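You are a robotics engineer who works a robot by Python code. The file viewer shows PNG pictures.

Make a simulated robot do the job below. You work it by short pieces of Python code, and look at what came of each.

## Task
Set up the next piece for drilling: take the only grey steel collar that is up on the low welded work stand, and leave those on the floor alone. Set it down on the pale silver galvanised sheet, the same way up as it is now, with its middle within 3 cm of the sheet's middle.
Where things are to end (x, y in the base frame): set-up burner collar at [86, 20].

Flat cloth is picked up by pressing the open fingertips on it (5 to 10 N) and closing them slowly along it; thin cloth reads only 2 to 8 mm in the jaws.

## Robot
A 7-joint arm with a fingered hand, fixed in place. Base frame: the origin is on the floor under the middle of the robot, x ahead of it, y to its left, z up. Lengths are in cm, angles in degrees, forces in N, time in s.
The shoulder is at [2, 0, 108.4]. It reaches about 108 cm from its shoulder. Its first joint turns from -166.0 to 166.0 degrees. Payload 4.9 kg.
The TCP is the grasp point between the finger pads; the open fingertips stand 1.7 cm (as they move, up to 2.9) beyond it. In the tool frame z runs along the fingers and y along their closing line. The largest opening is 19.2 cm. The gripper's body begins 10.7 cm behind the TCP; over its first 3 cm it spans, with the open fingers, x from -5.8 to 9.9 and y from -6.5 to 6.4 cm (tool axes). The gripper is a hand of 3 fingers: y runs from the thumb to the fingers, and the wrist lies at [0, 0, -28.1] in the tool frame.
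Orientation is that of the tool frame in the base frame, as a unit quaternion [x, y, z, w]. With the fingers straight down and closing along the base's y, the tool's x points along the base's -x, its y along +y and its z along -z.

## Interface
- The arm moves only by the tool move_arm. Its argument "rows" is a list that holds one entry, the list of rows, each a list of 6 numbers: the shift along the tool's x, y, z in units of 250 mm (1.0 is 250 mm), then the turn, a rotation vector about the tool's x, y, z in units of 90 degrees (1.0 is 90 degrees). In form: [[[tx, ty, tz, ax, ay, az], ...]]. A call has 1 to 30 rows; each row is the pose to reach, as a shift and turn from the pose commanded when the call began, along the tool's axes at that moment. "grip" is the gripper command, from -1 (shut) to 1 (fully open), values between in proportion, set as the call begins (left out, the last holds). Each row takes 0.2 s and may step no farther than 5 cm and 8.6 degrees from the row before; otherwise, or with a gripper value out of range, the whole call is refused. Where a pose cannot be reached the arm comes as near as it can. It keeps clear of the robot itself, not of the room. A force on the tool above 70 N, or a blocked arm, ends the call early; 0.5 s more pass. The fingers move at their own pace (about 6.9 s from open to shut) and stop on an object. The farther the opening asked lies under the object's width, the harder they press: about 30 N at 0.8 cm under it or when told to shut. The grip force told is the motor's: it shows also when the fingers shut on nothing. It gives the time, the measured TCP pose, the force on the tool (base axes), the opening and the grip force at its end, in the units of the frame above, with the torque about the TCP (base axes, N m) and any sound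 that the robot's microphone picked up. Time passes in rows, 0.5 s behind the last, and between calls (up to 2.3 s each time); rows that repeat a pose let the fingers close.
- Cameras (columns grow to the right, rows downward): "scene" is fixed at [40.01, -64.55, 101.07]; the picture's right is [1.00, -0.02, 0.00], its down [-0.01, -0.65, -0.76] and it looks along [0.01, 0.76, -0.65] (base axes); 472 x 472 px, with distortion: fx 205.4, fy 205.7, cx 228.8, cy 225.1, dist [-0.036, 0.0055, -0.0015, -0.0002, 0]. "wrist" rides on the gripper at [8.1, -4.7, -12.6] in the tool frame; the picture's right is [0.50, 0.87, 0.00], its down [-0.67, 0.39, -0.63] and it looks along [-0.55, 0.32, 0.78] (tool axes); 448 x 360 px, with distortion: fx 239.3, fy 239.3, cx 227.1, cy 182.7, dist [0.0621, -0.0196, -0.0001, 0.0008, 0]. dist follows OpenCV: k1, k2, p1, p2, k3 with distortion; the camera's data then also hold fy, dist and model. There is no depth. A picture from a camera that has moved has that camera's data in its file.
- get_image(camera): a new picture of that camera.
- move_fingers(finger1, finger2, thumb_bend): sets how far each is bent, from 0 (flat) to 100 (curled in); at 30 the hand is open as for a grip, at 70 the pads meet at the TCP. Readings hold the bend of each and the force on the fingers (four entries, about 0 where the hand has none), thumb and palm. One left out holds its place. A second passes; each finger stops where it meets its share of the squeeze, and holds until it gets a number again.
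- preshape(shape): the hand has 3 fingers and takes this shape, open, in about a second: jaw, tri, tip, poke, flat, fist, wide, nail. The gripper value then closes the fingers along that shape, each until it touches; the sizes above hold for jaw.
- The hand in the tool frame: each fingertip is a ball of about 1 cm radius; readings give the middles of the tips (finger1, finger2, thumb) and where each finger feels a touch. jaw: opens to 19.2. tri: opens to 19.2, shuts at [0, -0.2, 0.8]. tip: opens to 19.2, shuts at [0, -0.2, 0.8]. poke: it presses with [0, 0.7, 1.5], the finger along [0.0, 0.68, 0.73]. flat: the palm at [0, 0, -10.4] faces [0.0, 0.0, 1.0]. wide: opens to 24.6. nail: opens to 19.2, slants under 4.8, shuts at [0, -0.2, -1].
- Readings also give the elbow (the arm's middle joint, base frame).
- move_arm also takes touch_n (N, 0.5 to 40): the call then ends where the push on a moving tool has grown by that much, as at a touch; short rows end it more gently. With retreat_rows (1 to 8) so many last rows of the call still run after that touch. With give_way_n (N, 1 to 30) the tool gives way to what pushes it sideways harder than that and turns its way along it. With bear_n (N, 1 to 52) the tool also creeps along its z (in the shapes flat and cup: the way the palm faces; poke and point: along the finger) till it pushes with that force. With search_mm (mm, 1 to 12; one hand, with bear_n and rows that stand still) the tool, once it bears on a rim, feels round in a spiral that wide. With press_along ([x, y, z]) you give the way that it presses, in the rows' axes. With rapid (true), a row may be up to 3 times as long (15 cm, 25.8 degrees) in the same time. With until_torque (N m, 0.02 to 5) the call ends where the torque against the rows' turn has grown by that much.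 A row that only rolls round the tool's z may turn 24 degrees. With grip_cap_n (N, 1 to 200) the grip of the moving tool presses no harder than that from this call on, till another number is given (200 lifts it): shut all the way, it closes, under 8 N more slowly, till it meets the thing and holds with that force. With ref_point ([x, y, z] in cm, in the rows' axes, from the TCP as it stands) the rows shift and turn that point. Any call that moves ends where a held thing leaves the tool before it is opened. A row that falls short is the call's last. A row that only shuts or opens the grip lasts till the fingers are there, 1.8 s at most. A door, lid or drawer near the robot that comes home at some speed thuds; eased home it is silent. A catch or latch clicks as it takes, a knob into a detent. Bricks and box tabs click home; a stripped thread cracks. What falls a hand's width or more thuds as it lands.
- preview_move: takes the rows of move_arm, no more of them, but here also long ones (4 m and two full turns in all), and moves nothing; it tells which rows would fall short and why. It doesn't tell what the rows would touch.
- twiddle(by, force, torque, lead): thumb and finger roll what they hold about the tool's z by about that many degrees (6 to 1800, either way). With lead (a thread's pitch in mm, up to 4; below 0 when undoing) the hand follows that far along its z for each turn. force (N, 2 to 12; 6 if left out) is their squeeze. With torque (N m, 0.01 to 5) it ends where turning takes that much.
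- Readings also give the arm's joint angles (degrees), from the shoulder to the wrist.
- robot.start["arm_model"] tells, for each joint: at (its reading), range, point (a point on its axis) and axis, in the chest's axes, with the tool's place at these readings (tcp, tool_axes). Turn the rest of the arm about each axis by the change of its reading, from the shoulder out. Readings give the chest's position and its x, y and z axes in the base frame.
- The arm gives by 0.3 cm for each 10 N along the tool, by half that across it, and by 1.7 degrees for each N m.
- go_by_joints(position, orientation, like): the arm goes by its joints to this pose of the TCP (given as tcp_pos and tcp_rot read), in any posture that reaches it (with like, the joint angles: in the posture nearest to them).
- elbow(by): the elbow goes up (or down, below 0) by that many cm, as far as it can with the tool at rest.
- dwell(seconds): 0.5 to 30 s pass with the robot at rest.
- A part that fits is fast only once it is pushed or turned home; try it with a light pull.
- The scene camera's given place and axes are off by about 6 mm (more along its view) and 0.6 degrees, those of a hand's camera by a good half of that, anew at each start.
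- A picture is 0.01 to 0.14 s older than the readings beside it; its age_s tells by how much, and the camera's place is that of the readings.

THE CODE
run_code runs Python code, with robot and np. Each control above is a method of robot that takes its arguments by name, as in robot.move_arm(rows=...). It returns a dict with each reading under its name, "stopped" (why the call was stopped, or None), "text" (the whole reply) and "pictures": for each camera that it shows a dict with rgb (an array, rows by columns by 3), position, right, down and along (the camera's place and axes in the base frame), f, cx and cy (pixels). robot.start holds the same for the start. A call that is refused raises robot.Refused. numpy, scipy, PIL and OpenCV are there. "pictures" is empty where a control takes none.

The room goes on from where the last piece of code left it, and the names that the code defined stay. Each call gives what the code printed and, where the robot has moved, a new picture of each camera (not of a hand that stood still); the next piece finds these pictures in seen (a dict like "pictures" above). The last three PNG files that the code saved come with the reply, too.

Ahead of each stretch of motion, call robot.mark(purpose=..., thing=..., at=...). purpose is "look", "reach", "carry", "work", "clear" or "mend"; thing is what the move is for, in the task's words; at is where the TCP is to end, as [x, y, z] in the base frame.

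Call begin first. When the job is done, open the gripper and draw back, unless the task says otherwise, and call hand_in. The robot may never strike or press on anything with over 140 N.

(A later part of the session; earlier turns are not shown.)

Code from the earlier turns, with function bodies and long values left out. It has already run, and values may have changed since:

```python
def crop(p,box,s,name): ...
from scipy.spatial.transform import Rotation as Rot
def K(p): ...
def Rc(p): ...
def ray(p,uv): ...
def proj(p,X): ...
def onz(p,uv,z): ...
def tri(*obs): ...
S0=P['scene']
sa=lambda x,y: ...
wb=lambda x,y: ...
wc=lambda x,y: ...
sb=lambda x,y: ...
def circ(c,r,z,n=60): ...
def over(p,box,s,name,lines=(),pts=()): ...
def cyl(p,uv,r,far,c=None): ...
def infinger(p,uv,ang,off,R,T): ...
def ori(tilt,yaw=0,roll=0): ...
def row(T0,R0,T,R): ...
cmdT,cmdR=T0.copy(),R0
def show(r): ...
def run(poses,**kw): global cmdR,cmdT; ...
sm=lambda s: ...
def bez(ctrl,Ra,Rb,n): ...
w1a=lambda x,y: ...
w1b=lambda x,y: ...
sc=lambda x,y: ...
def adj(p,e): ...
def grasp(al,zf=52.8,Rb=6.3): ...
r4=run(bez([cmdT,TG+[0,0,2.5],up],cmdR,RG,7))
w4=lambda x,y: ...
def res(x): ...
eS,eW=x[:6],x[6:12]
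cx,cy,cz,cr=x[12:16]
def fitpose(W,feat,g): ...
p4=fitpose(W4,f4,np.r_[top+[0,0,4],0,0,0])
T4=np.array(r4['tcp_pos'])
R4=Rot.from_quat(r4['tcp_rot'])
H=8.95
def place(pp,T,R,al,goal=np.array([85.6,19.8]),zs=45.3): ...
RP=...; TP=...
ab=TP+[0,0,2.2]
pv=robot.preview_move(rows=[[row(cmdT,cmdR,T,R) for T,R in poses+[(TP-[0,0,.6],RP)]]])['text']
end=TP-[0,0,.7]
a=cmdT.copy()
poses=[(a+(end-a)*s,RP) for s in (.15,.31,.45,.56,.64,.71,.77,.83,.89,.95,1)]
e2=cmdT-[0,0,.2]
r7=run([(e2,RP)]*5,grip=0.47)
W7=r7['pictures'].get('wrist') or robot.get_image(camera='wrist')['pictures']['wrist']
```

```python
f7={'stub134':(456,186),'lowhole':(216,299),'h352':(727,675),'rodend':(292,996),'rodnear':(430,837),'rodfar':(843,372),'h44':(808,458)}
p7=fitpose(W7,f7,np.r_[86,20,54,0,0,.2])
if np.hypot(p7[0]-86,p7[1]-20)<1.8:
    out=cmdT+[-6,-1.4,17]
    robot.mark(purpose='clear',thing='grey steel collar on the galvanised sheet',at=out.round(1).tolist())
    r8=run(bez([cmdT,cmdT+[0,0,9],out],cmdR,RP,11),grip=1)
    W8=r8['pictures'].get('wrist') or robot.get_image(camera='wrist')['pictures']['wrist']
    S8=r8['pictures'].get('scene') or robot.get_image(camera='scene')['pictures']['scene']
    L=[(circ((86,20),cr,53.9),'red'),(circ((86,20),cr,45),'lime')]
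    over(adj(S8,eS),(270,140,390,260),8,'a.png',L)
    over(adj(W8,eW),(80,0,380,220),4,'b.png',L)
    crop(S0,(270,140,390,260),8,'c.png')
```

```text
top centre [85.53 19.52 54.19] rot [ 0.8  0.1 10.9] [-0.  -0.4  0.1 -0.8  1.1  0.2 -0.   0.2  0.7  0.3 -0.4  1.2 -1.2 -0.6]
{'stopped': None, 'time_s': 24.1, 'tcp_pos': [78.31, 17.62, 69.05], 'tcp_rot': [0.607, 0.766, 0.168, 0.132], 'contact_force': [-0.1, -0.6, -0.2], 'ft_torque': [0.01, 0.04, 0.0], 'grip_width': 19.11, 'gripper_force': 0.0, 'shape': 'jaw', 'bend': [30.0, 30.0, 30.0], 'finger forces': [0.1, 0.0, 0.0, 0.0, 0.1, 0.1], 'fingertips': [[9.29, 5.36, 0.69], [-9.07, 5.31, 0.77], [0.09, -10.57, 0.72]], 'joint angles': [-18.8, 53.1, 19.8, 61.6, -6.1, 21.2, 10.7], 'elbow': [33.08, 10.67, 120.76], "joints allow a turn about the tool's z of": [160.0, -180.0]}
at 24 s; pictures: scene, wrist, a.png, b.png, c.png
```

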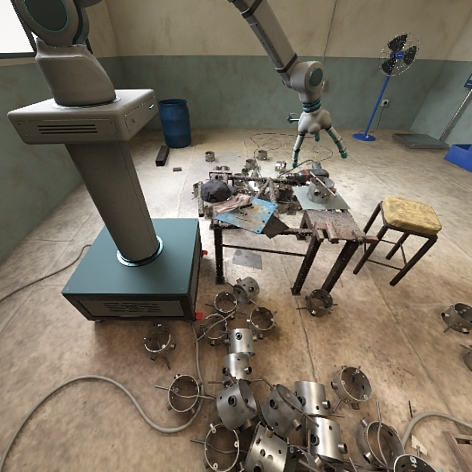

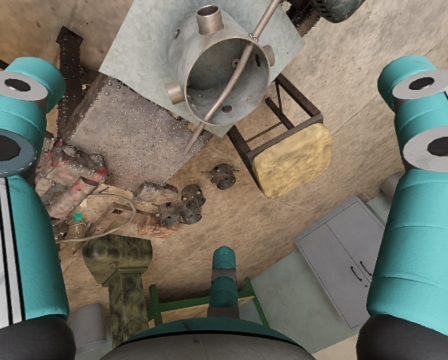

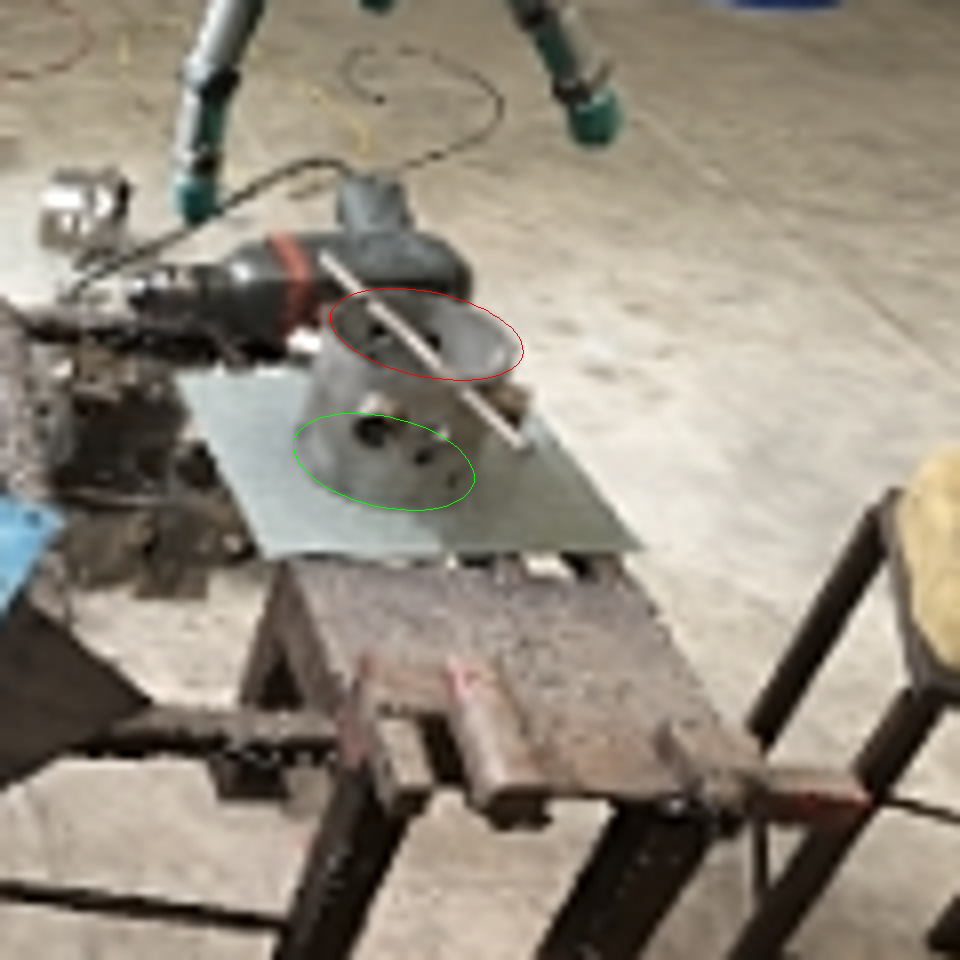

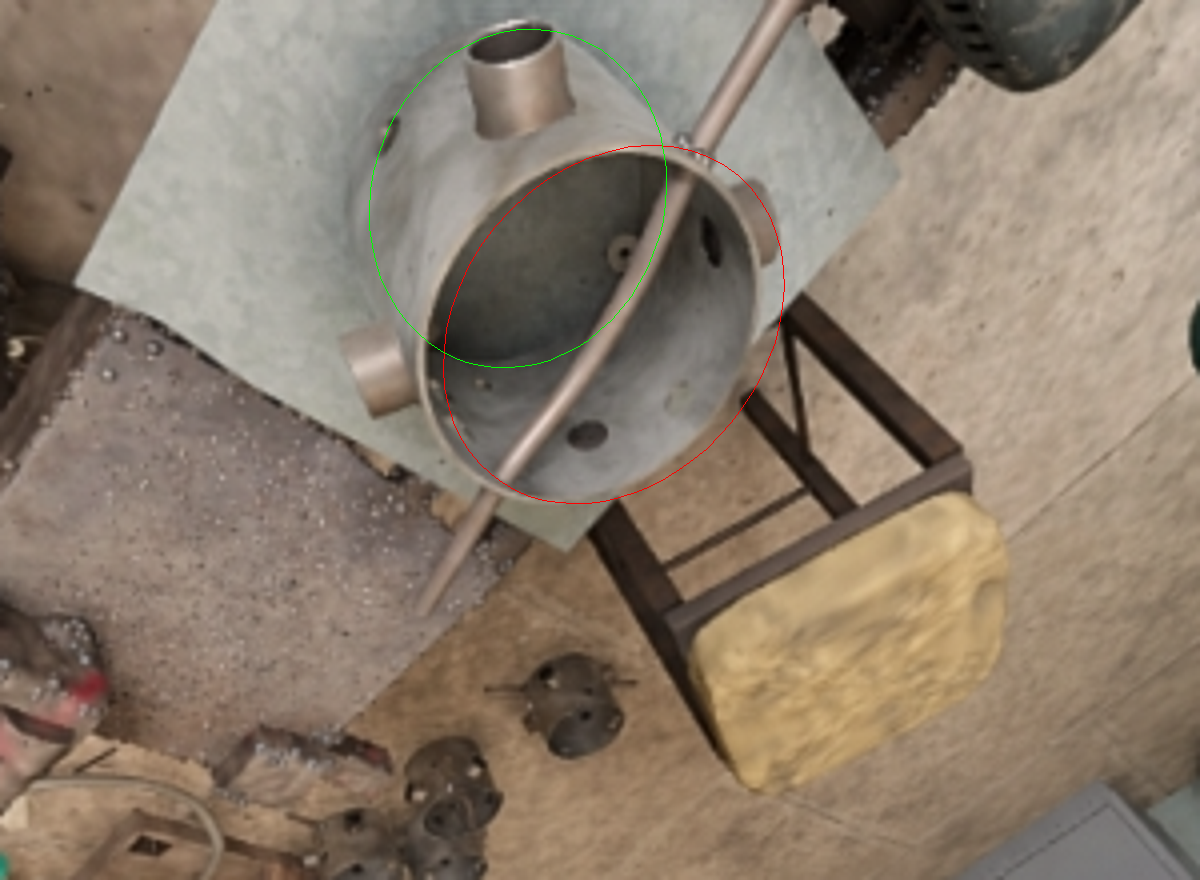

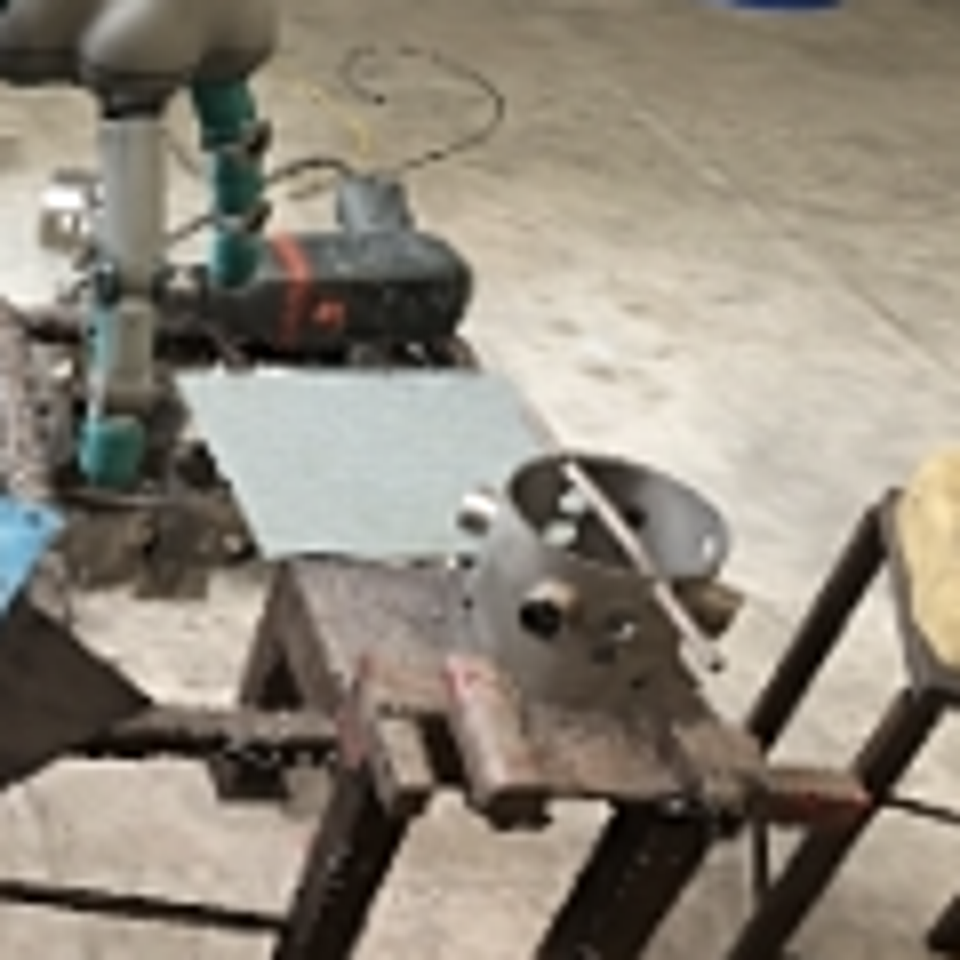

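Request:
hand_in()

```text
Handed in.
```

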